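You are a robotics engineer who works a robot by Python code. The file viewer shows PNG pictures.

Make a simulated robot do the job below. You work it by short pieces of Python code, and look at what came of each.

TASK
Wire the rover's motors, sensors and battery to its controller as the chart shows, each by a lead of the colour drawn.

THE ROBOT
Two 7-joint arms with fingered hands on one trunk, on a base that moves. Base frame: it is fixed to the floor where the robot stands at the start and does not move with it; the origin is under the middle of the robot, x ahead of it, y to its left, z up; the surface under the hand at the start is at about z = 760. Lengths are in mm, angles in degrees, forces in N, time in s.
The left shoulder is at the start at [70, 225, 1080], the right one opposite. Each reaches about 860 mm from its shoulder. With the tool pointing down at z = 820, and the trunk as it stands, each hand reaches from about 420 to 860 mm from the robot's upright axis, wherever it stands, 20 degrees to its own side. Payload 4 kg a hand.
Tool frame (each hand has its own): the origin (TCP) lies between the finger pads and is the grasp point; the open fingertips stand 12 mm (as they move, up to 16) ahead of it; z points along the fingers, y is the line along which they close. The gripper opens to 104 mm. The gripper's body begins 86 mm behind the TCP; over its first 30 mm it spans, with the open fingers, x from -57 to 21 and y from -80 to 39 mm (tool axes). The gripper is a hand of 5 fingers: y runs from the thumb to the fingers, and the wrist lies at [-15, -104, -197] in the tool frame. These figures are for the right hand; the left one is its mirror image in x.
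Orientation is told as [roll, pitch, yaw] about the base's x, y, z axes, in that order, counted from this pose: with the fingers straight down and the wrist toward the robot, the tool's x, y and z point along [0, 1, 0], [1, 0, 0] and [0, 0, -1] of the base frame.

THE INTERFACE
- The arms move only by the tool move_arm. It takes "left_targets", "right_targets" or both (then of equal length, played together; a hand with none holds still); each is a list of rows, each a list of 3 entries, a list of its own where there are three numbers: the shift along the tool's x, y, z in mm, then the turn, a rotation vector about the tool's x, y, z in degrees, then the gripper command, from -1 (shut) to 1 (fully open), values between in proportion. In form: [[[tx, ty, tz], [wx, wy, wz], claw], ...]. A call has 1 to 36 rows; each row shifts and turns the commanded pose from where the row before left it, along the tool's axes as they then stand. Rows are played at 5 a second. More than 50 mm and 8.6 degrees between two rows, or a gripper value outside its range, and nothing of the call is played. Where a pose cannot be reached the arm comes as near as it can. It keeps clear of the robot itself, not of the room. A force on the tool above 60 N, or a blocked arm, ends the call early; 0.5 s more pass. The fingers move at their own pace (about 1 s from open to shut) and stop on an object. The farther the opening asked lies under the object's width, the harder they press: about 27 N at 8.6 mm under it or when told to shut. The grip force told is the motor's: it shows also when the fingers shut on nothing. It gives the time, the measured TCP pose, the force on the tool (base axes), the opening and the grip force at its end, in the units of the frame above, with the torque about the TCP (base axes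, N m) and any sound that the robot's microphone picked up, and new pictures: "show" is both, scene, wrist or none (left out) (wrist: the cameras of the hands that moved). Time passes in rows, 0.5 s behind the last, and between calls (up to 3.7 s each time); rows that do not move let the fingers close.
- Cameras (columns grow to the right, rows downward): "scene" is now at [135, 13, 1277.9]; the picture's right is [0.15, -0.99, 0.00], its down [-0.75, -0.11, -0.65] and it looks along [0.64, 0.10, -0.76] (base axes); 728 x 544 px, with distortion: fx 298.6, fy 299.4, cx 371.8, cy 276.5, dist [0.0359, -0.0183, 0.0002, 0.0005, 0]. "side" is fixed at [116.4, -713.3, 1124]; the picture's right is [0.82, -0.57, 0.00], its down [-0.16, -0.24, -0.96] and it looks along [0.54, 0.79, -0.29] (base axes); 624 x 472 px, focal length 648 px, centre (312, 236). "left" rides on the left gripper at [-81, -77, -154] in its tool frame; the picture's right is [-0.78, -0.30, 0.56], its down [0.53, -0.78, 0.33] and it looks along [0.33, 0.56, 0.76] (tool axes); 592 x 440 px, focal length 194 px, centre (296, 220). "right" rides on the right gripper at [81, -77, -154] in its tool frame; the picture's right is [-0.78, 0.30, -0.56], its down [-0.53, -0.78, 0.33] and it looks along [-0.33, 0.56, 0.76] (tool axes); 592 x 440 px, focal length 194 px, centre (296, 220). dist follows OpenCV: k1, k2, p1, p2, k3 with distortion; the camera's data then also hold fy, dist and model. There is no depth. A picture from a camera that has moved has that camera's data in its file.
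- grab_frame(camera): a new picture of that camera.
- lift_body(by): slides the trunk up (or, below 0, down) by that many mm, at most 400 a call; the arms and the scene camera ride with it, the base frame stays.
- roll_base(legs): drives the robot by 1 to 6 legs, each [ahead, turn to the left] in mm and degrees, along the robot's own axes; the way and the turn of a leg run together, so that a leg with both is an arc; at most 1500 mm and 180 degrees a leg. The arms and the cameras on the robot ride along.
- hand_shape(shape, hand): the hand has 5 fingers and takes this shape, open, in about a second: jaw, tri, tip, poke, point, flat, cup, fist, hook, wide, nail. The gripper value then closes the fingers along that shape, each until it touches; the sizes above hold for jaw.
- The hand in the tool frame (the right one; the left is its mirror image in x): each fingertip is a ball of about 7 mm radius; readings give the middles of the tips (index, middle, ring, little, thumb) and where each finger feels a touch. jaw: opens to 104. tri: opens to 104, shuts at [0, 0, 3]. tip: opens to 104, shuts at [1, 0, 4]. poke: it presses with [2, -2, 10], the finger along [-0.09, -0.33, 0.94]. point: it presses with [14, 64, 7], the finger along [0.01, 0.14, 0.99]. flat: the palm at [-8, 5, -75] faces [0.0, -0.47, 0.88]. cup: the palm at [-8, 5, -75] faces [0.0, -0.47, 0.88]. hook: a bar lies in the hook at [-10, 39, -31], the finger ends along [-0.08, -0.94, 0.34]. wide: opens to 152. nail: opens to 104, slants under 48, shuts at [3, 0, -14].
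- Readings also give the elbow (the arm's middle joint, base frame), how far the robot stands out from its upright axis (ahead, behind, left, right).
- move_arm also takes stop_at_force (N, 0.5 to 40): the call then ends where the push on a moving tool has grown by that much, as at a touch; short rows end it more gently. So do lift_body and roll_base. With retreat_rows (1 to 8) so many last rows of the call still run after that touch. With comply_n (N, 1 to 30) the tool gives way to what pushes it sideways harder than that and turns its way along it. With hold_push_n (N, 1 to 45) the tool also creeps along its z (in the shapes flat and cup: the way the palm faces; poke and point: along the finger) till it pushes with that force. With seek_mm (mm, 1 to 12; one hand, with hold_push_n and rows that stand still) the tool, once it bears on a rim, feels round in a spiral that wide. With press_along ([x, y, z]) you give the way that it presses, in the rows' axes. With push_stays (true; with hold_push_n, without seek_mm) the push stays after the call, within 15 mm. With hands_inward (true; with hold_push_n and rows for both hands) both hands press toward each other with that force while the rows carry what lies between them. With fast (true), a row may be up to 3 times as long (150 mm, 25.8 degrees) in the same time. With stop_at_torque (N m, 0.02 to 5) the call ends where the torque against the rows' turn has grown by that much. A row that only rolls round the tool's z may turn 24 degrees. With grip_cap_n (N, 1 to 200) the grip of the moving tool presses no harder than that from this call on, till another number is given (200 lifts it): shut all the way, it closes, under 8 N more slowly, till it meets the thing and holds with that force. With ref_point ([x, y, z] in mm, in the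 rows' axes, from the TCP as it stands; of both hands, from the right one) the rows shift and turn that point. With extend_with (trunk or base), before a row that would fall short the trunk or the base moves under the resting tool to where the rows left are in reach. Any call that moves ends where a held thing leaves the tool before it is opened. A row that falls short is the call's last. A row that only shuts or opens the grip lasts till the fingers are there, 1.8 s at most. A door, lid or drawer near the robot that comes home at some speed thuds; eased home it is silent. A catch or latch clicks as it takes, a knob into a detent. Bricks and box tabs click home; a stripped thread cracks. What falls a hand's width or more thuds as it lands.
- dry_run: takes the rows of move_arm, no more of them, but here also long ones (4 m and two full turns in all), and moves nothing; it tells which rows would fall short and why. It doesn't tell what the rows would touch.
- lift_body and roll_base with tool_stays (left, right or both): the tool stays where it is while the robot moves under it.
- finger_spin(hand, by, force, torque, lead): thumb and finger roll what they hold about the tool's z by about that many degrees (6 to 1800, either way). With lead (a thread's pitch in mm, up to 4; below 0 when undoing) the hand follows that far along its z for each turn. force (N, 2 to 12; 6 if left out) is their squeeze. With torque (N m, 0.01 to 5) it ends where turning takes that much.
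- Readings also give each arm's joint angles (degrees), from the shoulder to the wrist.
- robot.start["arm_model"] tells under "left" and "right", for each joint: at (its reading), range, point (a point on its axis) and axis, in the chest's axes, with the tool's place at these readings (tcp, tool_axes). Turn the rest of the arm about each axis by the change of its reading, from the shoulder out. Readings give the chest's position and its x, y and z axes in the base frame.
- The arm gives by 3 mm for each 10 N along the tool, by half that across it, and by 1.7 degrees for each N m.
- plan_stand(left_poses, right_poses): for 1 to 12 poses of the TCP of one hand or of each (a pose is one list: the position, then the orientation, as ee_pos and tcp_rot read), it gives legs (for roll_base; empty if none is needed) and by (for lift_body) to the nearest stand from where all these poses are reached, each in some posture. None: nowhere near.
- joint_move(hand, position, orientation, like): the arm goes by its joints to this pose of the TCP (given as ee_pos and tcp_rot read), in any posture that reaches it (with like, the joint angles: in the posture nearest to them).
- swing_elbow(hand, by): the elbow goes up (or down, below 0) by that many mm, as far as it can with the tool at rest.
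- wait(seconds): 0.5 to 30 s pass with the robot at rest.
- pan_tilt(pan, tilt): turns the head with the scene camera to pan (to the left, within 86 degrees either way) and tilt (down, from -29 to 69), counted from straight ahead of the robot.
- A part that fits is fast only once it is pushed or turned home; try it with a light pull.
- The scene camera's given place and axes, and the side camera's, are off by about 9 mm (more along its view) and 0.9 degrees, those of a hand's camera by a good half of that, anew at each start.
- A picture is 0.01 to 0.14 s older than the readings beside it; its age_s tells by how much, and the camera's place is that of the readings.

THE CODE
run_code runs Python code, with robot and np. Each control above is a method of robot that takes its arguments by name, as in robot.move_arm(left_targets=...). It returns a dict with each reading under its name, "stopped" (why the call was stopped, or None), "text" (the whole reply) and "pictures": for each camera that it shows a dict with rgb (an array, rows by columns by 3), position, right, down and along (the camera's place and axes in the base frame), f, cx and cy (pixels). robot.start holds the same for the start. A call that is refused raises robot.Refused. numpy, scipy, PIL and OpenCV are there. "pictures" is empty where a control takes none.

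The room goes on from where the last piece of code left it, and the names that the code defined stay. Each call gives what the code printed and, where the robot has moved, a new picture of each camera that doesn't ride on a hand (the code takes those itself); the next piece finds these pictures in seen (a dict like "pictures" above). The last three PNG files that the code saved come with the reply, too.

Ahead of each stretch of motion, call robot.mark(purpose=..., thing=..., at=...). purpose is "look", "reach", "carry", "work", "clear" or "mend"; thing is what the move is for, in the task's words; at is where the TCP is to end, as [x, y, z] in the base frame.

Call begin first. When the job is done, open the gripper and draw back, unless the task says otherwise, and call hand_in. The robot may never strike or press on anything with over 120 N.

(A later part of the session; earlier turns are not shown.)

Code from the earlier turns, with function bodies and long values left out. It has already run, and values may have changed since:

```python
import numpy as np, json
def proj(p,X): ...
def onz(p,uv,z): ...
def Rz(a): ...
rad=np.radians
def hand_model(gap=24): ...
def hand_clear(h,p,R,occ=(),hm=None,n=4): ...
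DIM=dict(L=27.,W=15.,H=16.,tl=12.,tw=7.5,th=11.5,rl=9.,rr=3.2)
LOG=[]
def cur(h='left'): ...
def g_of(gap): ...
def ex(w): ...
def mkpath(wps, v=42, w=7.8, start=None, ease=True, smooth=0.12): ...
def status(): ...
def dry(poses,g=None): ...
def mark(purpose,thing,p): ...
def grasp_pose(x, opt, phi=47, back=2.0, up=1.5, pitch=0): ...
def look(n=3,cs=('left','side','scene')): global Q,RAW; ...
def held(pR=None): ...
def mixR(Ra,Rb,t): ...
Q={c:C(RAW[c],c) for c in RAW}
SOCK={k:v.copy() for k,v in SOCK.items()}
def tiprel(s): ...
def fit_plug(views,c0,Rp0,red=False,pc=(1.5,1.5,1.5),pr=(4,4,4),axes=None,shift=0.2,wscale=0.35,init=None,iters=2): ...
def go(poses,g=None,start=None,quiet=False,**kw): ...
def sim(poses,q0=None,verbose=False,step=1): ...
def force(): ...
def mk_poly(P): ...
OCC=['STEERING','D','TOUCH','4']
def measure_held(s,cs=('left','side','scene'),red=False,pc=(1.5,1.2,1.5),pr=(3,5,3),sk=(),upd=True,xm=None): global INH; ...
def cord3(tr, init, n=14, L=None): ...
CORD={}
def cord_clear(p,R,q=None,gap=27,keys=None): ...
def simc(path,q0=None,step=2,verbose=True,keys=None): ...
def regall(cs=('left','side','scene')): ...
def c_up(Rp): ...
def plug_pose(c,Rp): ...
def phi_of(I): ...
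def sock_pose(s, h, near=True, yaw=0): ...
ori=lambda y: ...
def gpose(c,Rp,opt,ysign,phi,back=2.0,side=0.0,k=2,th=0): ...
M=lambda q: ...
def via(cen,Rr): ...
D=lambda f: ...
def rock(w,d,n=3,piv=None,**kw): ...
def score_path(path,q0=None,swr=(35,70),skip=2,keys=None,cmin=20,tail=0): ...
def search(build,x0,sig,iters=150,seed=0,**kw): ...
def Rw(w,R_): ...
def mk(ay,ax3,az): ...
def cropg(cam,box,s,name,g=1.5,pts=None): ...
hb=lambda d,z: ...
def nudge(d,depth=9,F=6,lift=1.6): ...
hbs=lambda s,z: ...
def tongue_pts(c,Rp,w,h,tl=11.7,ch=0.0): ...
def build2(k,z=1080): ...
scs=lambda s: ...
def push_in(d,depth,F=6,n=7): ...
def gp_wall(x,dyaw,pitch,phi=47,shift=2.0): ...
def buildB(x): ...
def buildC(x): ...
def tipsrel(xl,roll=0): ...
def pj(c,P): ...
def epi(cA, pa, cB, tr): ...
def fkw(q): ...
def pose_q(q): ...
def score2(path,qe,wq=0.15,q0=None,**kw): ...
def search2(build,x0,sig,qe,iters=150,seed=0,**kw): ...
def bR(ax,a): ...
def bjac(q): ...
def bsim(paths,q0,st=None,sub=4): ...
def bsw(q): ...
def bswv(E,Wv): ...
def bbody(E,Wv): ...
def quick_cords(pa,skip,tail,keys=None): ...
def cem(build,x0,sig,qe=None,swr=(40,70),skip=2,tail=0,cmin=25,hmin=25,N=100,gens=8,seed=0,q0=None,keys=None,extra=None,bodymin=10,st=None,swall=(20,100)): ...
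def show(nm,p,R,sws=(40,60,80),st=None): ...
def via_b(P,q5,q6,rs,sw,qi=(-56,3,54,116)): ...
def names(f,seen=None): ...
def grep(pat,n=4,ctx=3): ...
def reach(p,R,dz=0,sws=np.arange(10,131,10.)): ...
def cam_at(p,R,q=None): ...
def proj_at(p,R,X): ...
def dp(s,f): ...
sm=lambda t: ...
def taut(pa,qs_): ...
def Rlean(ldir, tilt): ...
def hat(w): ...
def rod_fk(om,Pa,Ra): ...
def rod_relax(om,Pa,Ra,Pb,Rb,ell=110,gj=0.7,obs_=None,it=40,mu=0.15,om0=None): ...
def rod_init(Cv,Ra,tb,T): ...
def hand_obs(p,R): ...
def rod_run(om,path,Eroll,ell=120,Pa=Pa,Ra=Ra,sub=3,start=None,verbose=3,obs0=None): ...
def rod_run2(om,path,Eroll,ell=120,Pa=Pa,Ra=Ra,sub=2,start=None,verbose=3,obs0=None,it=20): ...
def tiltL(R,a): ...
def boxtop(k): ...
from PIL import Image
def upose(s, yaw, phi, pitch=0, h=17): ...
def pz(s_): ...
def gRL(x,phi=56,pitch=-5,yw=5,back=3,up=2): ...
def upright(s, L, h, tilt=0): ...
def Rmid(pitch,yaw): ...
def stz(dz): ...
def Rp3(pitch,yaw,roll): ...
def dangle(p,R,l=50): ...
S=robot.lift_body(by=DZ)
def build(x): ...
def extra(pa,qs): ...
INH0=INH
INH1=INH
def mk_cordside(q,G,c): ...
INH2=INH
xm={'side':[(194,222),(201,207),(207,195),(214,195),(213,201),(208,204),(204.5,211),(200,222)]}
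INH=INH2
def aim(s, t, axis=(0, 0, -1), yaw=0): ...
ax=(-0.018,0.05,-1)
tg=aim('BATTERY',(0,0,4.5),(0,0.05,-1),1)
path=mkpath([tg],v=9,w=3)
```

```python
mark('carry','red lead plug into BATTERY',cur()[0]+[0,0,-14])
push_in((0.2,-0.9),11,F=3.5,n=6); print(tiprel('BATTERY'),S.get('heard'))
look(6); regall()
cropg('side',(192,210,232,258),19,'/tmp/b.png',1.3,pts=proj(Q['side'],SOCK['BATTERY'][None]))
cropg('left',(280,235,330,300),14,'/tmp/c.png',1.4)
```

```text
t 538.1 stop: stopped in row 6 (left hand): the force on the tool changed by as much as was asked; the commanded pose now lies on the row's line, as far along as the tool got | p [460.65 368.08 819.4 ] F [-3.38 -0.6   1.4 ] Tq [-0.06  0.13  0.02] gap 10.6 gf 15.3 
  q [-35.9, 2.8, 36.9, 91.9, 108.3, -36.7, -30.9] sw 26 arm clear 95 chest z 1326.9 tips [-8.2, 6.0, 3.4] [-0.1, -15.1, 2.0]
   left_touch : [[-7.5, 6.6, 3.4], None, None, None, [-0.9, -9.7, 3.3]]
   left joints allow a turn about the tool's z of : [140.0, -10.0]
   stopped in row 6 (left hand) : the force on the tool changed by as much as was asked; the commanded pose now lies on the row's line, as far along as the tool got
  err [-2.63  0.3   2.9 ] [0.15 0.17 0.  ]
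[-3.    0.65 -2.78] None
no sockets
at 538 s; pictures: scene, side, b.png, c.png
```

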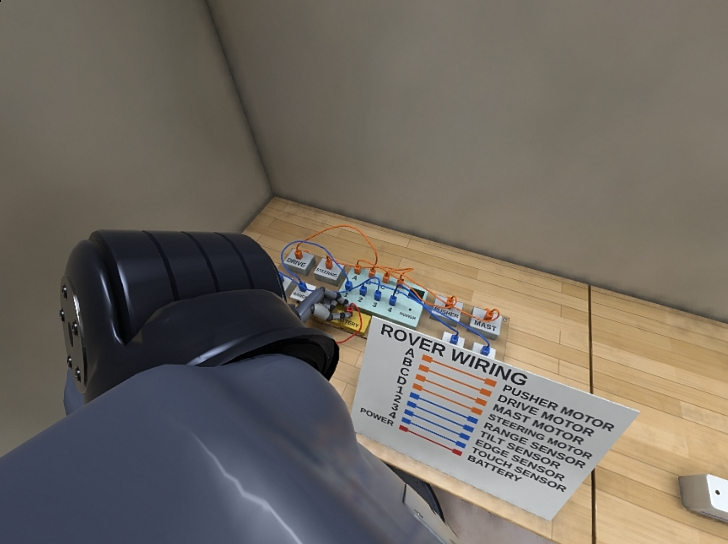

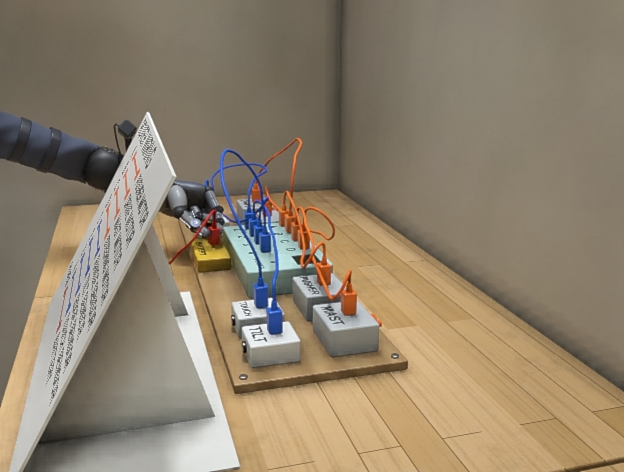

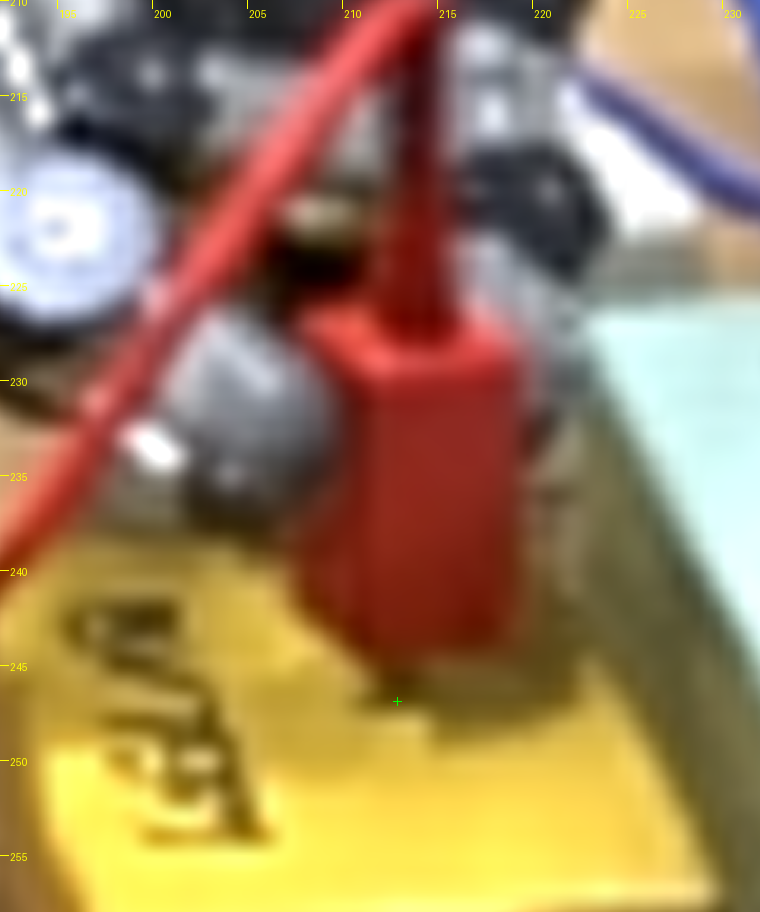

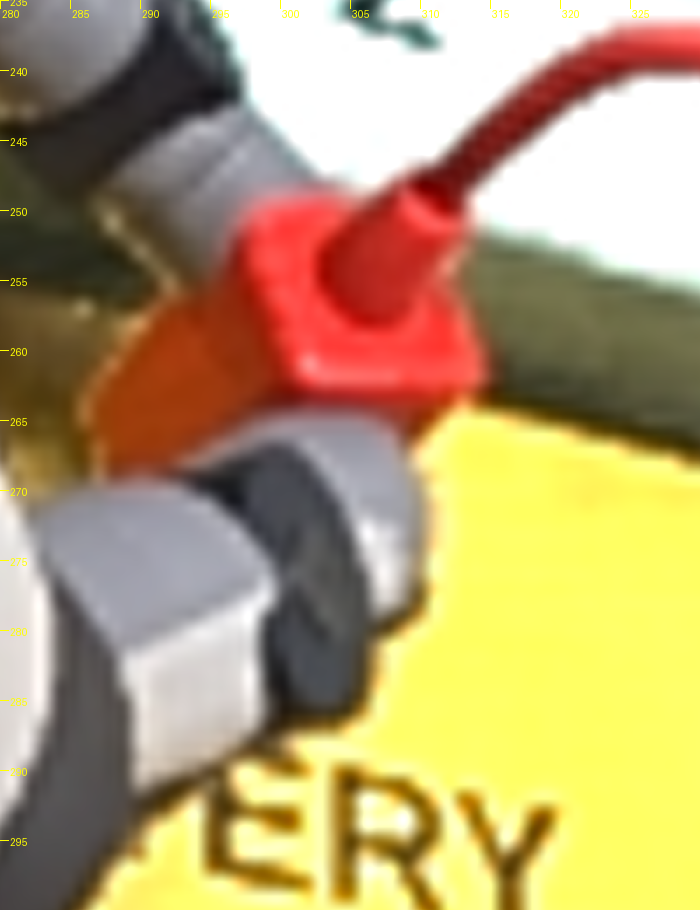

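```python
print(S['text'][:1500])
S=robot.wait(seconds=0.5); LOG.append(S); status()
look(8); regall()
measure_held('BATTERY',red=True,pc=(3,3,3),pr=(5,5,5))
print(tiprel('BATTERY'),held()[1][:,0],phi_of(INH))
```

```text
t: 538.1
left_ee_pos: [553.6, 203.0, 819.4]
left_tcp_rot: [-59.1, -1.1, 2.6]
left_ft_force: [-3.4, 0.5, 1.4]
left_torque: [-0.02, 0.14, 0.02]
left_finger_gap: 10.6
left_finger_force: 15.3
left_shape: tip
left_fingertips: [[-8.2, 6.0, 3.4], [7.7, -2.0, -58.8], [25.5, -4.4, -66.2], [37.0, -5.4, -71.4], [-0.1, -15.1, 2.0]]
left_touch: [[-7.5, 6.6, 3.4], -, -, -, [-0.9, -9.7, 3.3]]
left_joint angles: [-35.9, 2.8, 36.9, 91.9, 108.3, -36.7, -30.9]
left_elbow: [166.4, 392.2, 1051.5]
right_ee_pos: [316.9, -299.5, 1338.0]
right_tcp_rot: [-0.1, 0.1, -46.7]
right_ft_force: [-0.3, -0.6, 0.5]
right_torque: [-0.01, 0.01, 0.03]
right_finger_gap: 103.9
right_finger_force: 0.0
right_shape: tip
right_fingertips: [[0.2, 58.5, 1.5], [-8.2, -3.4, -46.9], [-24.5, -6.9, -55.6], [-36.3, -9.1, -60.9], [-0.1, -59.3, 2.5]]
right_joint angles: [93.0, 30.2, -53.0, 111.0, 67.1, -115.5, 65.9]
right_elbow: [32.9, -382.1, 1354.7]
left joints allow a turn about the tool's z of: [140.0, -10.0]
trunk travel left (down, up): [-822.0, 118.0]
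robot x, y, heading: [59.5, 142.2, -46.7]
stands out: [563.0, 270.0, 494.0, 454.0]
chest position: [58.0, 139.5, 1326.9]
chest axes: [[0.6858, -0.7278, 0.0003], [0.7278, 0.6858, 0.0005], [-0.0006, -0.0001, 1.0]]
head pan, tilt: [49.9, 54.1]
stops so far: 1
stopped in row 6 (left hand): the force on the tool changed by as much as was asked; the commanded pose now lies on the row's line, as far along as the tool got
t 538.9 stop: None | p [463.81 368.71 821.4 ] F [-0.32 -0.63  2.5 ] Tq [-0.03 -0.02 -0.02] gap 9.7 gf 18.2 
  q [-35.6, 2.8, 37.2, 91.8, 108.7, -37.0, -31.2] sw 25 arm clear 96 chest z 1327.4 tips [-0.6, 8.0, 2.9] [0.3, -13.7, 1.7]
   left_mean force : [0.36, -0.88, 3.33]
   left_touch : [[-0.5, 6.8, 2.8], None, None, None, [0.6, -8.4, 2.6]]
   right_mean force : [0.19, -0.28, -0.18]
no sockets
no sockets
reg [-0.6  -0.19 -0.46] [-0.07  0.    0.03] {'POWER': (-0.0, 0.1)}
shift [ 1.02 -0.41 -1.42] turn [-2.03  3.42  0.35] tip-sock [ 0.02 -0.07 -2.2 ] in hand [ 3.14 -2.96  8.01]
[ 0.02 -0.07 -2.2 ] [-0.05  0.03 -1.  ] 62.15558494701319
at 539 s; pictures: scene, side, a.png
```

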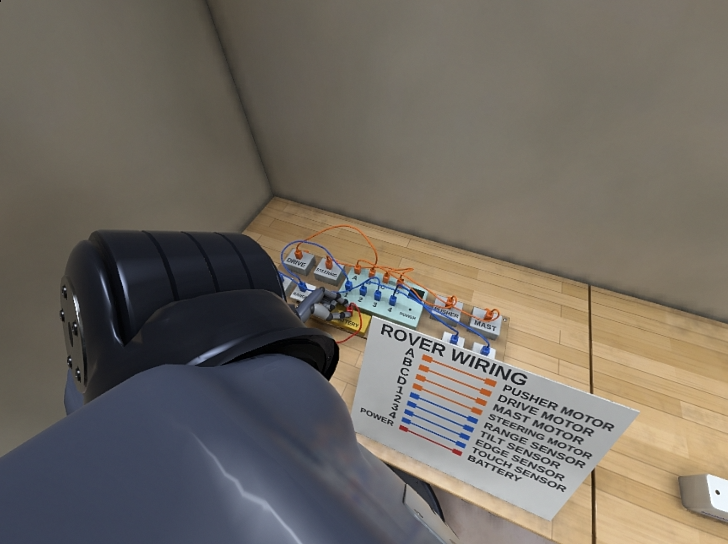

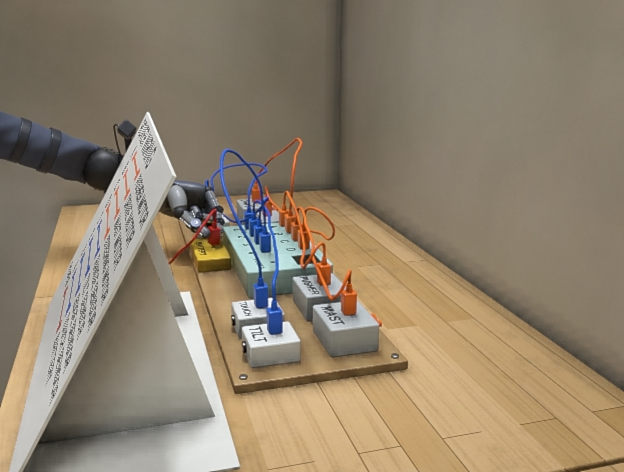

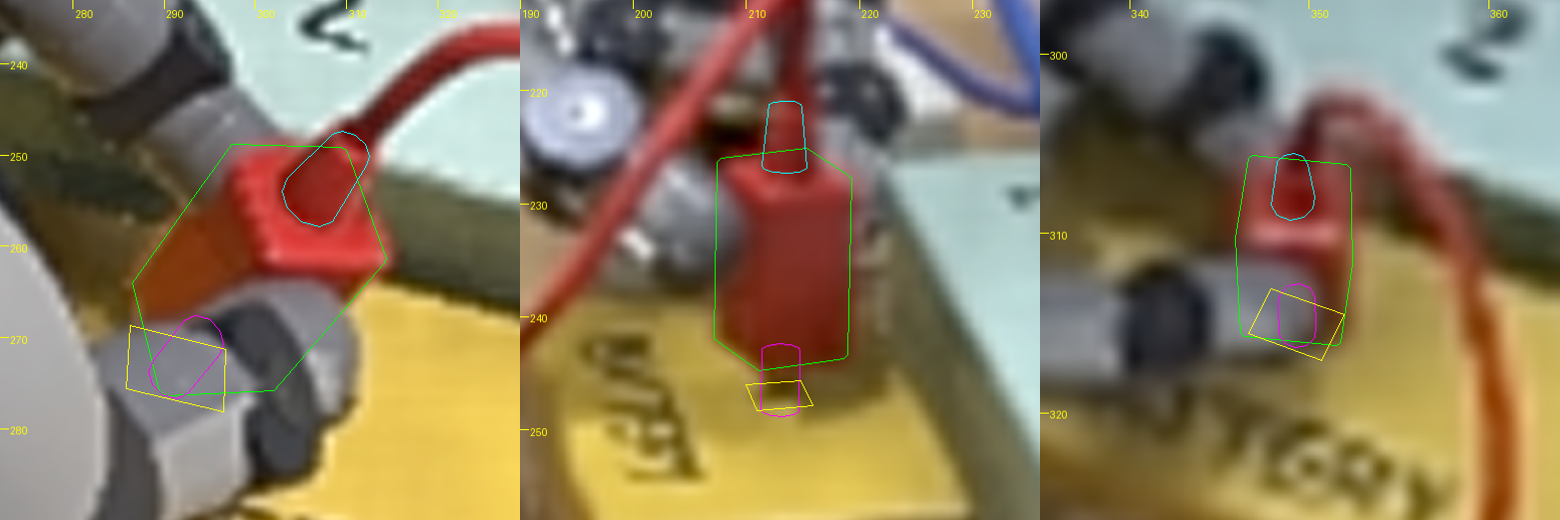

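```python
mark('work','red lead plug into BATTERY',cur()[0]+[0,0,-8])
piv=SOCK['BATTERY']+[0,0,-2]
rock((0,-2.0,0),(0,0,-9),5,piv,stop_at_force=11); print(tiprel('BATTERY'),S.get('heard'))
look(6); regall()
cropg('side',(192,210,232,258),19,'/tmp/b.png',1.3,pts=proj(Q['side'],np.vstack([hbs('BATTERY',0),hbs('BATTERY',27.6)])))
cropg('left',(280,235,330,300),14,'/tmp/c.png',1.4)
```

```text
t 540.5 stop: None | p [463.88 369.47 816.1 ] F [ 0.95  2.21 11.4 ] Tq [-0.04 -0.09  0.02] gap 9.6 gf 18.0 
  q [-33.5, 1.1, 39.4, 88.8, 111.6, -40.0, -37.2] sw 22 arm clear 83 chest z 1327.0 tips [-0.2, 7.8, 3.8] [-2.9, -13.5, 1.9]
   left_touch : [[-0.9, 8.2, 3.4], None, None, None, [-3.2, -8.3, 4.0]]
   left joints allow a turn about the tool's z of : [140.0, -10.0]
  err [1.09 0.76 3.65] [-0.36 -0.39  0.14]
[ 1.34  0.5  -7.52] None
no sockets
at 540 s; pictures: scene, side, b.png, c.png
```

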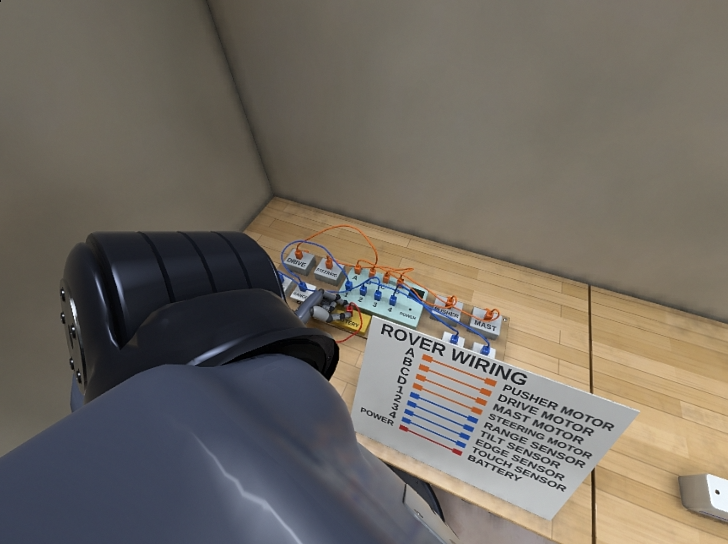

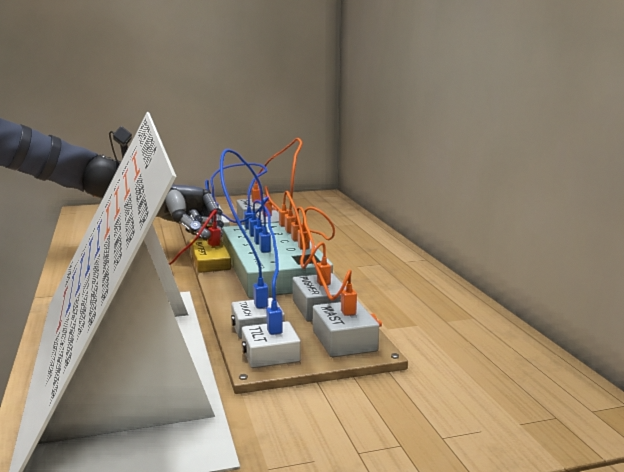

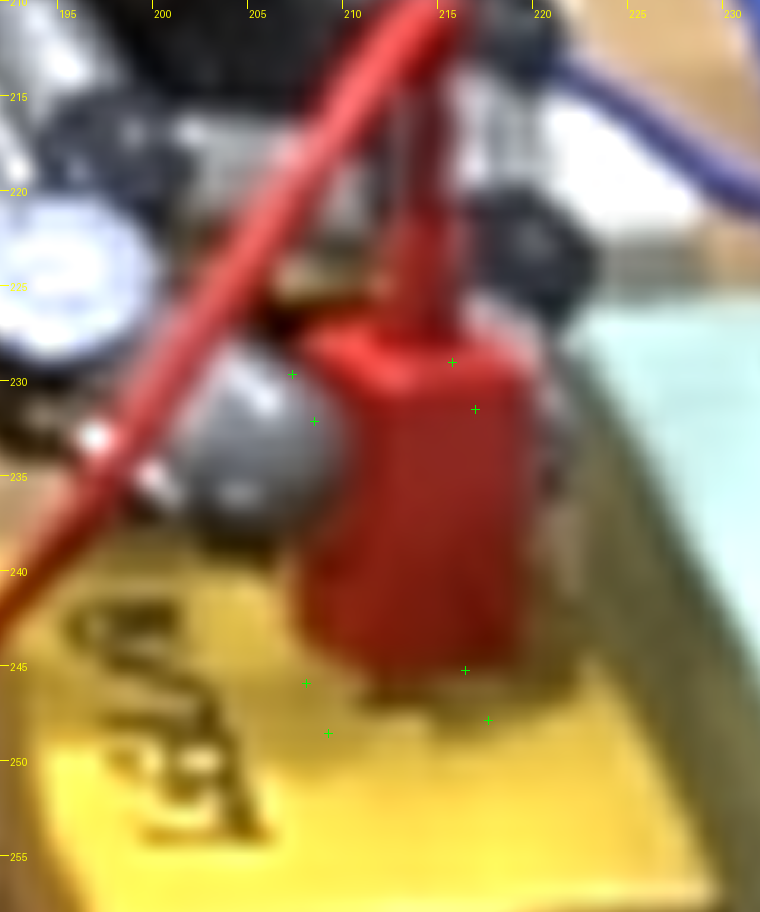

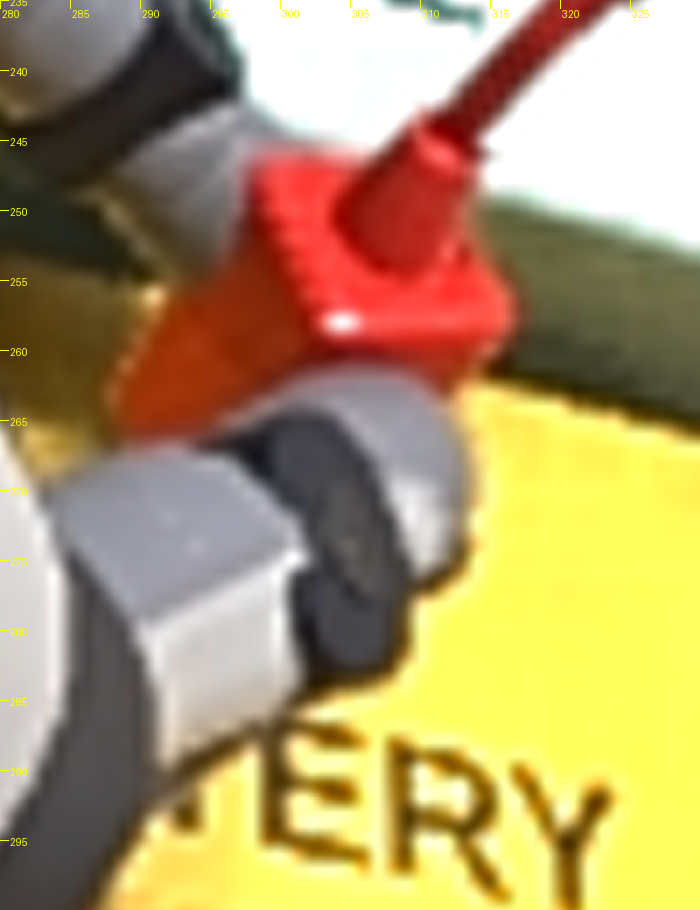

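```python
measure_held('BATTERY',red=True,pc=(4,4,4),pr=(5,5,5))
print(tiprel('BATTERY'),held()[1][:,0],phi_of(INH))
p,R=cur()
go([(p+[-1.2,0.3,0],R),(p+[-2.4,0.6,-0.5],R),(p+[-2.6,0.7,-2.0],R),(p+[-2.6,0.7,-3.5],R),(p+[-2.6,0.7,-3.5],R)],stop_at_force=8,grip_cap_n=20); print(tiprel('BATTERY'),S.get('heard'))
look(6); regall()
cropg('side',(192,210,232,258),19,'/tmp/b.png',1.3,pts=proj(Q['side'],np.vstack([hbs('BATTERY',0),hbs('BATTERY',27.6)])))
cropg('left',(280,235,330,300),14,'/tmp/c.png',1.4)
```

```text
no sockets
reg [-0.02 -0.42  0.49] [ 0.02  0.07 -0.02] {'POWER': (0.1, -0.0)}
shift [-0.17  0.01  2.92] turn [-1.72  1.78  1.67] tip-sock [ 0.46 -0.19 -4.59] in hand [ 0.63 -2.93  6.52]
[ 0.46 -0.19 -4.59] [-0.04 -0.01 -1.  ] 61.16083270212487
t 541.6 stop: None | p [461.54 369.53 812.4 ] F [ 1.11  0.48 10.5 ] Tq [-0.04 -0.11  0.02] gap 10.1 gf 19.8 
  q [-33.2, 0.8, 39.7, 88.0, 112.0, -40.6, -38.3] sw 21 arm clear 79 chest z 1327.0 tips [-1.0, 9.7, 4.3] [-2.1, -12.2, 2.7]
   left_touch : [[-0.2, 7.9, 3.2], None, None, None, [-2.1, -8.5, 1.7]]
   left joints allow a turn about the tool's z of : [140.0, -10.0]
   heard : snap
  err [ 0.26 -0.64 -0.2 ] [ 0.04 -0.09  0.  ]
[-1.84 -0.11 -8.3 ] snap
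no sockets
at 542 s; pictures: scene, side, a.png, b.png, c.png
```

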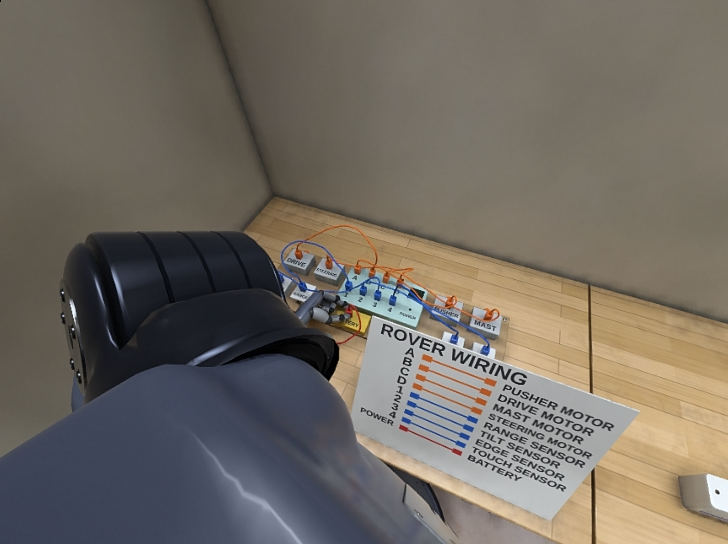

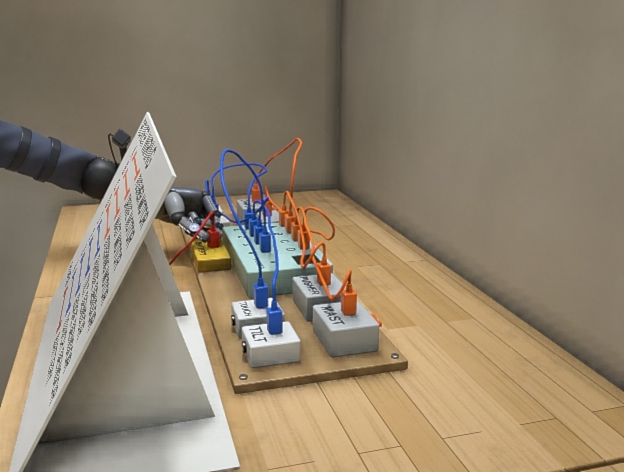

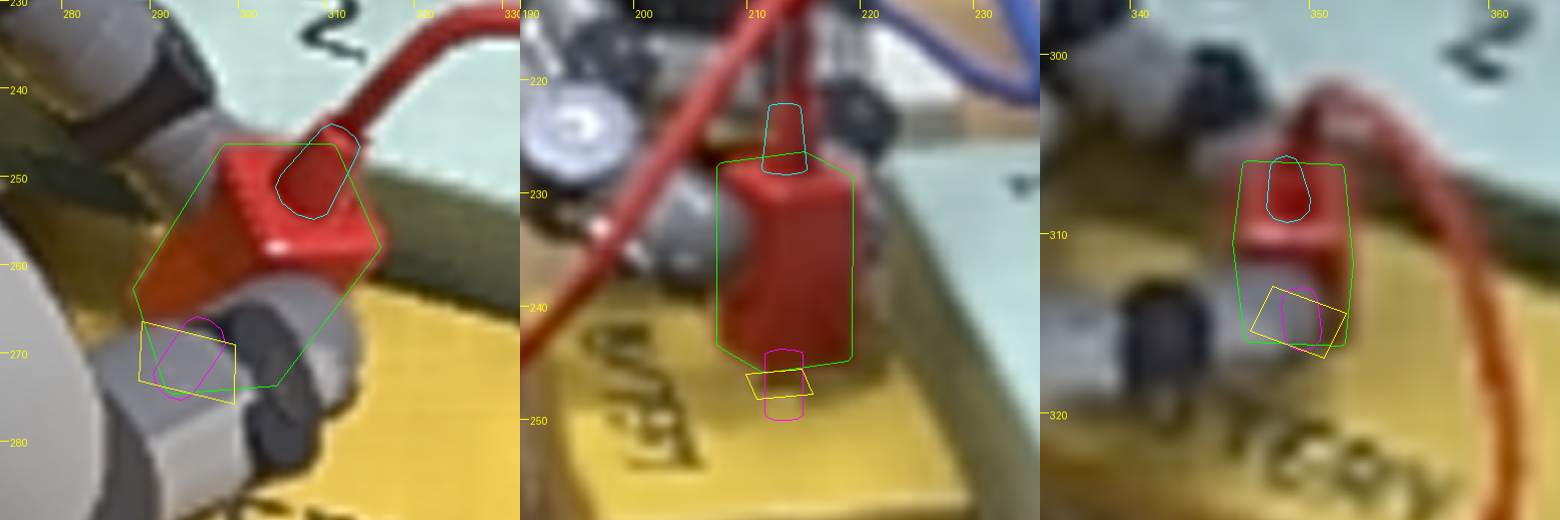

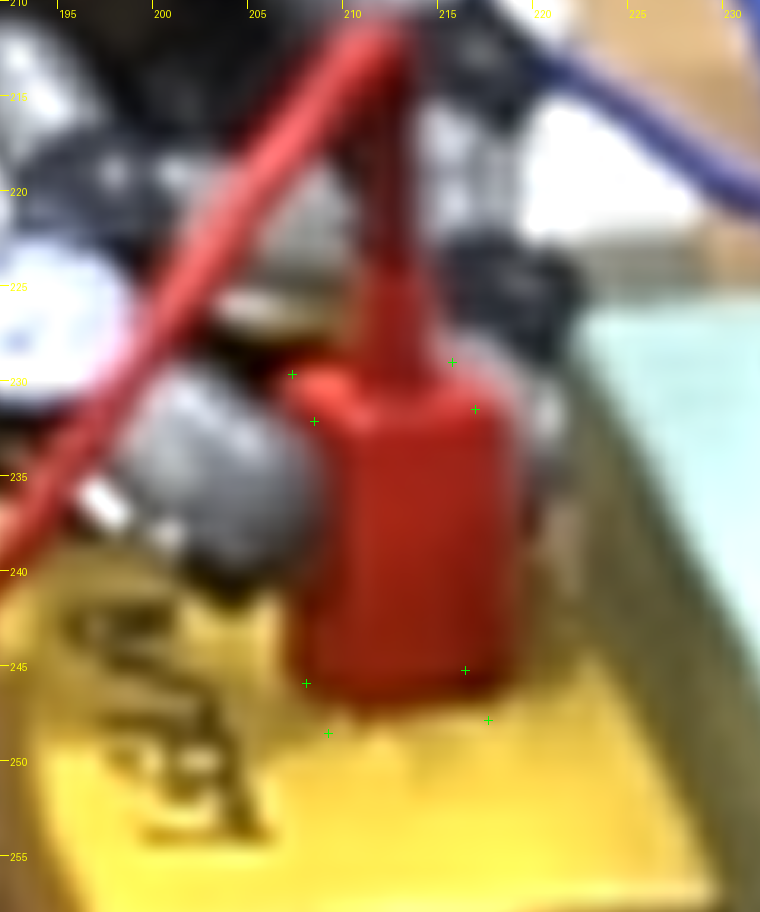

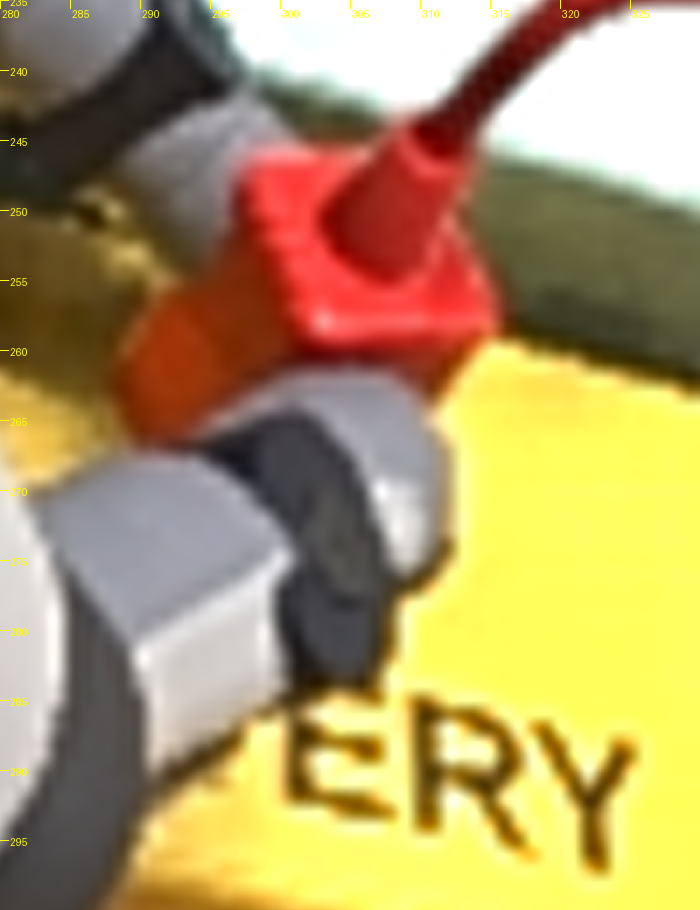

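```python
p,R=cur(); up=0.62*(force()[2]+2.0)+0.3
go([(p+[0.3,0,up*f],R) for f in (0.35,0.7,1,1,1)]); print('rose',cur()[0]-p,force(),S.get('heard'))
look(6); regall()
cropg('side',(192,210,232,258),19,'/tmp/b.png',1.3,pts=proj(Q['side'],np.vstack([hbs('BATTERY',0),hbs('BATTERY',27.6)])))
Image.fromarray(RAW['left']['rgb'].astype('uint8')).resize((1184,880),Image.LANCZOS).save('/tmp/l.png')
```

```text
t 543.1 stop: None | p [461.38 368.74 814.9 ] F [ 1.42 -0.47 -0.6 ] Tq [-0.04  0.01  0.03] gap 10.2 gf 9.0 
  q [-34.0, 0.8, 39.2, 89.3, 111.1, -39.8, -36.8] sw 22 arm clear 83 chest z 1327.2 tips [-1.0, 9.7, 4.3] [0.1, -13.2, 2.6]
   left_mean force : [1.58, -0.06, -0.73]
   left_touch : [[-0.5, 8.1, 4.4], None, None, None, [0.4, -7.9, 2.1]]
   right_mean force : [-0.23, -0.26, -0.01]
   left joints allow a turn about the tool's z of : [140.0, -10.0]
  err [-0.46 -0.79 -5.55] [0.23 0.52 0.02]
rose [-0.16 -0.79  2.5 ] [ 1.52  0.44 -0.73] None
no sockets
at 543 s; pictures: scene, side, b.png, l.png
```

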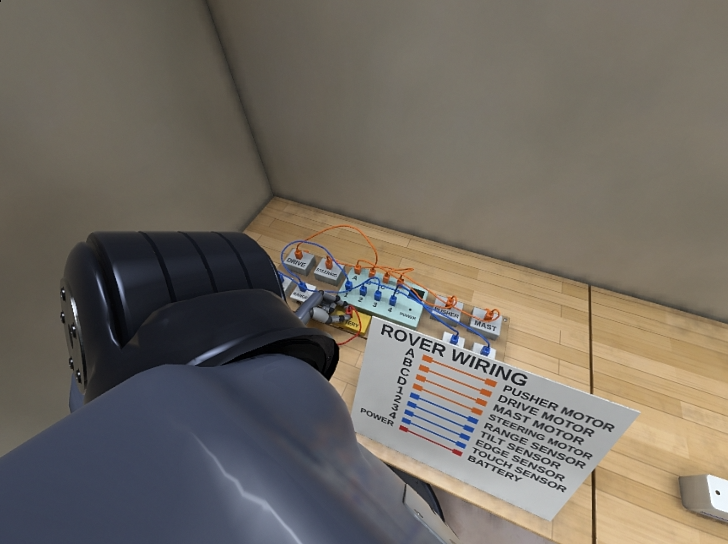

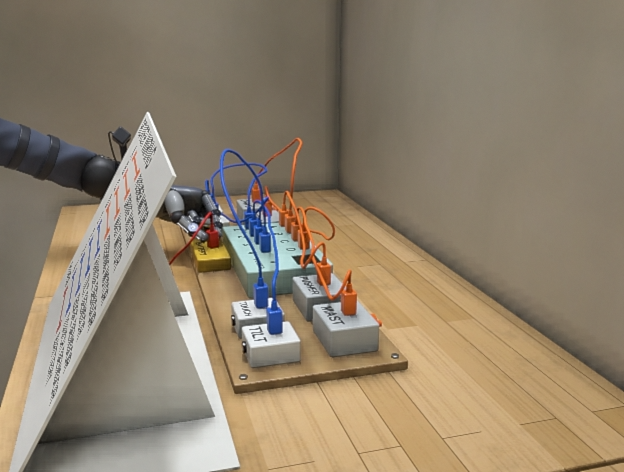

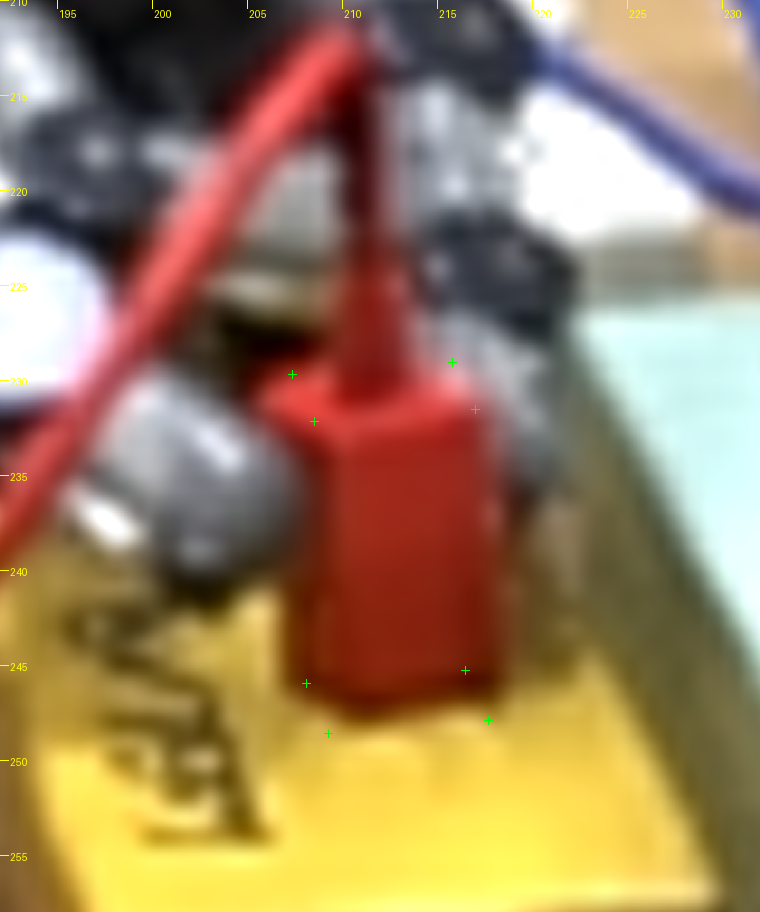

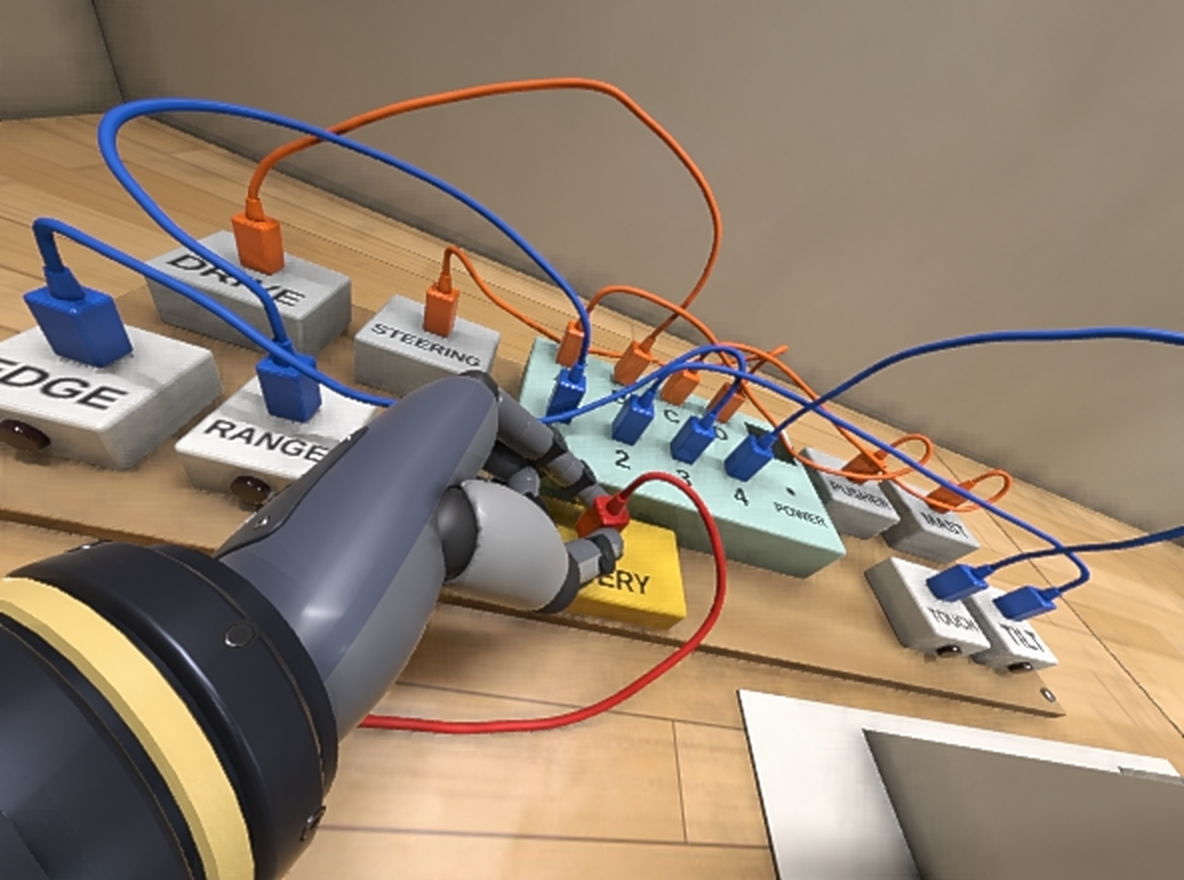

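```python
OCC.append('BATTERY')
leftR=np.array([(622,493),(640,479),(662,475),(690,490),(712,530),(721,580),(712,625),(680,662),(640,692),(590,714),(530,725),(450,727),(368,721)])/2
for px in leftR[-5:]: print(px,[onz(Q['left'],px,z).round() for z in (762,780)])
cropg('scene',(300,270,400,370),10,'/tmp/a.png',1.5)
cropg('side',(150,190,240,280),10,'/tmp/b.png',1.3)
```

```text
[320. 346.] [array([403., 321., 762.]), array([398., 331., 780.])]
[295. 357.] [array([392., 348., 762.]), array([388., 355., 780.])]
[265.  362.5] [array([385., 375., 762.]), array([382., 380., 780.])]
[225.  363.5] [array([381., 407., 762.]), array([378., 409., 780.])]
[184.  360.5] [array([380., 437., 762.]), array([377., 436., 780.])]
at 543 s; pictures: a.png, b.png
```

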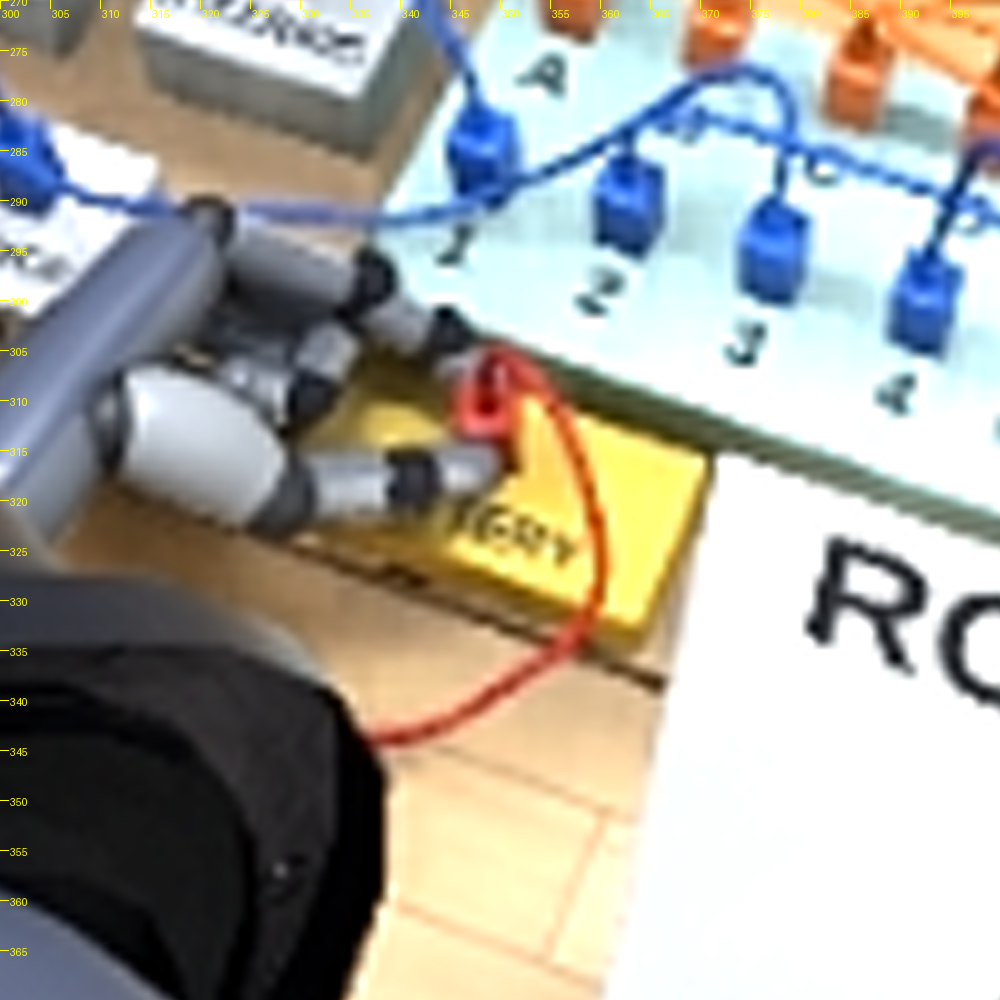

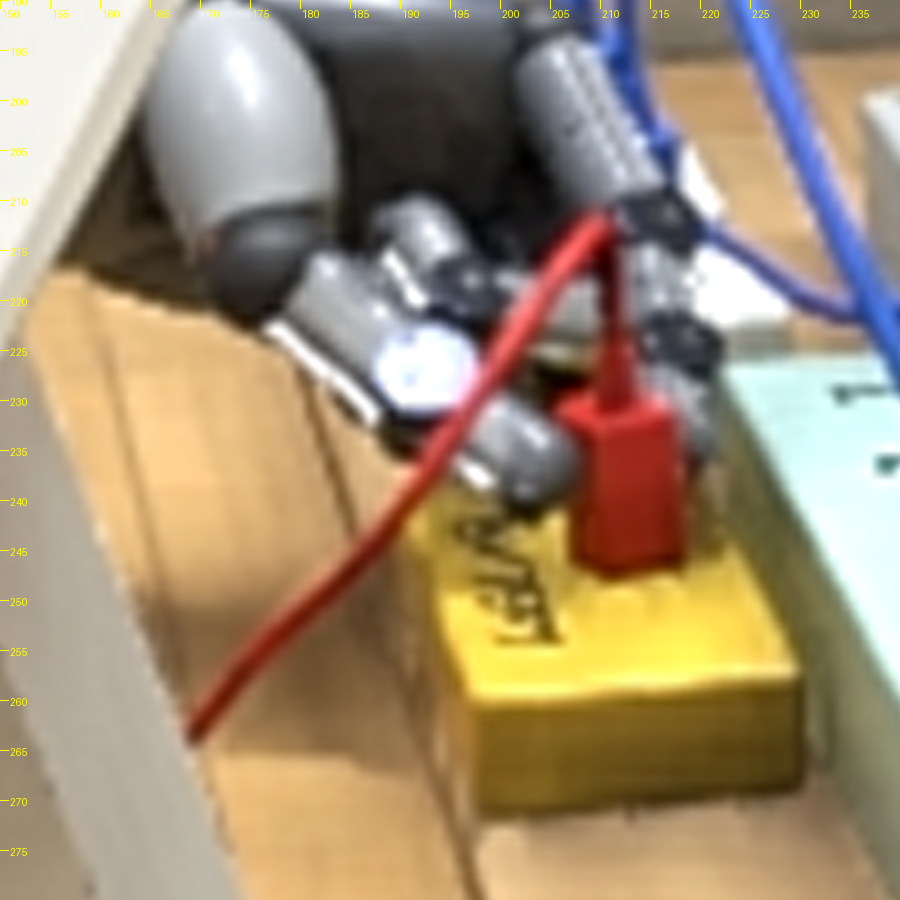

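```python
sceneR=[(349.5,305),(353,307),(357,313),(359.5,321),(360,329),(357,335),(351,339),(344,343),(338,344)]
sideR=[(211,222),(211,213),(207,215),(201,224),(195,234),(188,244),(178,253),(169.5,263)]
Cr=cord3([(Q['left'],leftR),(Q['scene'],sceneR),(Q['side'],sideR)],[[461.8,363.5,831],[459,352,855],[447,335,843],[420,328,805],[392,350,775],[382,400,763],[380,437,762]],12)
print(Cr[::6].round().tolist())
Lv=np.linalg.norm(np.diff(Cr,axis=0),axis=1).sum(); xF=np.array([378,437+374-Lv+23,767,91.]); print(xF)
CORD['R']=np.vstack([Cr,np.linspace(Cr[-1],[378,xF[1]-23,765],20)])
pg,Rg=grasp_pose(xF,1,42,3,2); print(hand_clear('left',pg,Rg,OCC,hand_model(28),3)); show('pick',pg,Rg,(25,40,55,70,85))
hov=(pg+[0,-5,60],Rg)
p0,Rs0=cur(); ret=(p0+[-12,30,28],Rs0)
def build(x):
    w1=(np.array(x[0:3]),Rw(x[3:6],mixR(Rs0,Rg,0.3)))
    w2=(np.array(x[6:9]),Rw(x[9:12],mixR(Rs0,Rg,0.7)))
    return mkpath([ret,w1,w2,hov],start=(p0,Rs0))
x0=[425,460,865,0,0,0, 395,530,855,0,0,0]
xH=cem(build,x0,[15,20,12,8,8,8]*2,qe=[0,0,0,0,-15],swr=(40,75),skip=2,tail=0,cmin=22,hmin=28,N=140,gens=9,swall=(15,100))
pathH=build(xH); qs=simc(pathH,step=2)
```

```text
cord length 253 cost 4.4
[[462.0, 364.0, 831.0], [460.0, 355.0, 853.0], [452.0, 338.0, 854.0], [439.0, 325.0, 843.0], [426.0, 315.0, 828.0], [413.0, 316.0, 813.0], [401.0, 328.0, 800.0], [393.0, 341.0, 785.0], [388.0, 357.0, 773.0], [384.0, 377.0, 766.0], [382.0, 398.0, 763.0], [380.0, 419.0, 762.0]]
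[378.  580.6 767.   91. ]
[(9.0, 'fingers', 'table'), (21.2, 'fingers', 'board'), (21.8, 'tips', 'board')]
pick [378. 575. 771.] z [-0.01  0.74 -0.67] y [1.   0.02 0.  ]
  sw 25 room 104 body 17 [-41.   1.  27. 100. -50. -39.  31.] [ 130.   39. -149.]
  sw 40 room 104 body 42 [-46.  11.  17. 100. -49. -48.  42.] [ 131.   48. -138.]
  sw 55 room 104 body 67 [-48.  22.   8. 100. -46. -57.  53.] [ 134.   57. -127.]
  sw 70 room 104 body 91 [-49.  33.  -2. 100. -41. -65.  62.] [ 139.   65. -118.]
  sw 85 room 104 body 111 [-47.  45. -13. 100. -36. -73.  72.] [ 144.   73. -108.]
17.0 {'n': 17, 'jm': 7, 'sw': 45, 'swr': (27, 63), 'room': 102, 'body': 22, 'cord': 27, 'hand': 34, 'dq': 14, 'q': [-52.0, 14.0, 18.0, 114.0, -41.0, -55.0, 36.0]} [423. 461. 865.  -4.  13.  -4. 397. 523. 859.   0.  15.   6.]
n=17 room 102@0 body 20 joint 7(j1)@6 hand (12.1, 'tips', 'plugBATTERY')@0 max dq 13 end sw 45 [-52.  13.  18. 114. -41. -55.  36.]
cords (15, '3', 'curled') @ 0
  0 [454. 386. 833.] sw 27 [-37.   2.  41.  92. 112. -40. -34.] (12.1, 'tips', 'plugBATTERY') (15, '3', 'curled')
  2 [439. 425. 855.] sw 45 [-47.  10.  39. 101. 102. -35. -21.] (38.0, 'curled', 'plugRANGE') (27, '3', 'curled')
  4 [428. 450. 864.] sw 60 [-57.  21.  37. 108.  83. -32.   1.] (49.0, 'curled', 'plugRANGE') (38, '3', 'curled')
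  6 [418. 473. 865.] sw 61 [-59.  24.  39. 114.  58. -39.  18.] (52.7, 'tips', 'plugRANGE') (39, '3', 'tips')
  8 [410. 493. 864.] sw 56 [-56.  22.  38. 120.  36. -50.  27.] (51.3, 'tips', 'plugRANGE') (39, '3', 'tips')
  10 [402. 512. 861.] sw 51 [-53.  22.  34. 123.  17. -61.  30.] (56.5, 'tips', 'plugRANGE') (44, '3', 'fingers')
  12 [393. 532. 856.] sw 49 [-52.  21.  28. 123.  -1. -65.  30.] (59.0, 'tips', 'RANGE_m') (50, '3', 'fingers')
  14 [385. 554. 844.] sw 47 [-52.  17.  22. 120. -24. -60.  32.] (57.1, 'tips', 'EDGE_m') (56, '3', 'fingers')
  16 [378. 570. 831.] sw 45 [-52.  13.  18. 114. -41. -55.  36.] (55.9, 'tips', 'EDGE_m') (60, '3', 'fingers')
  16 [378. 570. 831.] sw 45 [-52.  13.  18. 114. -41. -55.  36.] (55.9, 'tips', 'EDGE_m') (60, '3', 'fingers')
at 543 s; pictures: none, as the robot has not moved
```

```python
dry(pathH)
p,R=cur()
mark('clear','red lead plug in BATTERY',pathH[1][0])
ps=[(p+[0.6,0,-4],R),(p+[0.6,0,-3],R),(p+[0,0,-1],R)]+pathH[:2]
go(ps,[-1]+[g_of(23)]*4,quiet=True); print(S['stopped'],S.get('heard'),force())
if not S['stopped']:
    mark('reach','free plug of the red lead',pg)
    go(pathH[2:],g_of(28))
    look(4)
    Image.fromarray(RAW['left']['rgb'].astype('uint8')).resize((1184,880),Image.LANCZOS).save('/tmp/l.png')
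```

```text
every row is in reach
None None [0.66 0.22 0.5 ]
t 548.0 stop: None | p [378.4  570.86 831.1 ] F [-0.32 -0.32  0.1 ] Tq [-0.    0.01 -0.01] gap 30.3 gf 0.0 
  q [-51.1, 11.8, 19.5, 113.4, -41.7, -53.3, 34.5] sw 43 arm clear 130 chest z 1327.7 tips [-0.5, 21.9, 4.3] [0.5, -22.8, 2.9]
   left joints allow a turn about the tool's z of : [280.0, -320.0]
  err [ 0.31  0.72 -0.11] [ 0.2  -0.1  -0.11]
at 548 s; pictures: scene, side, l.png
```

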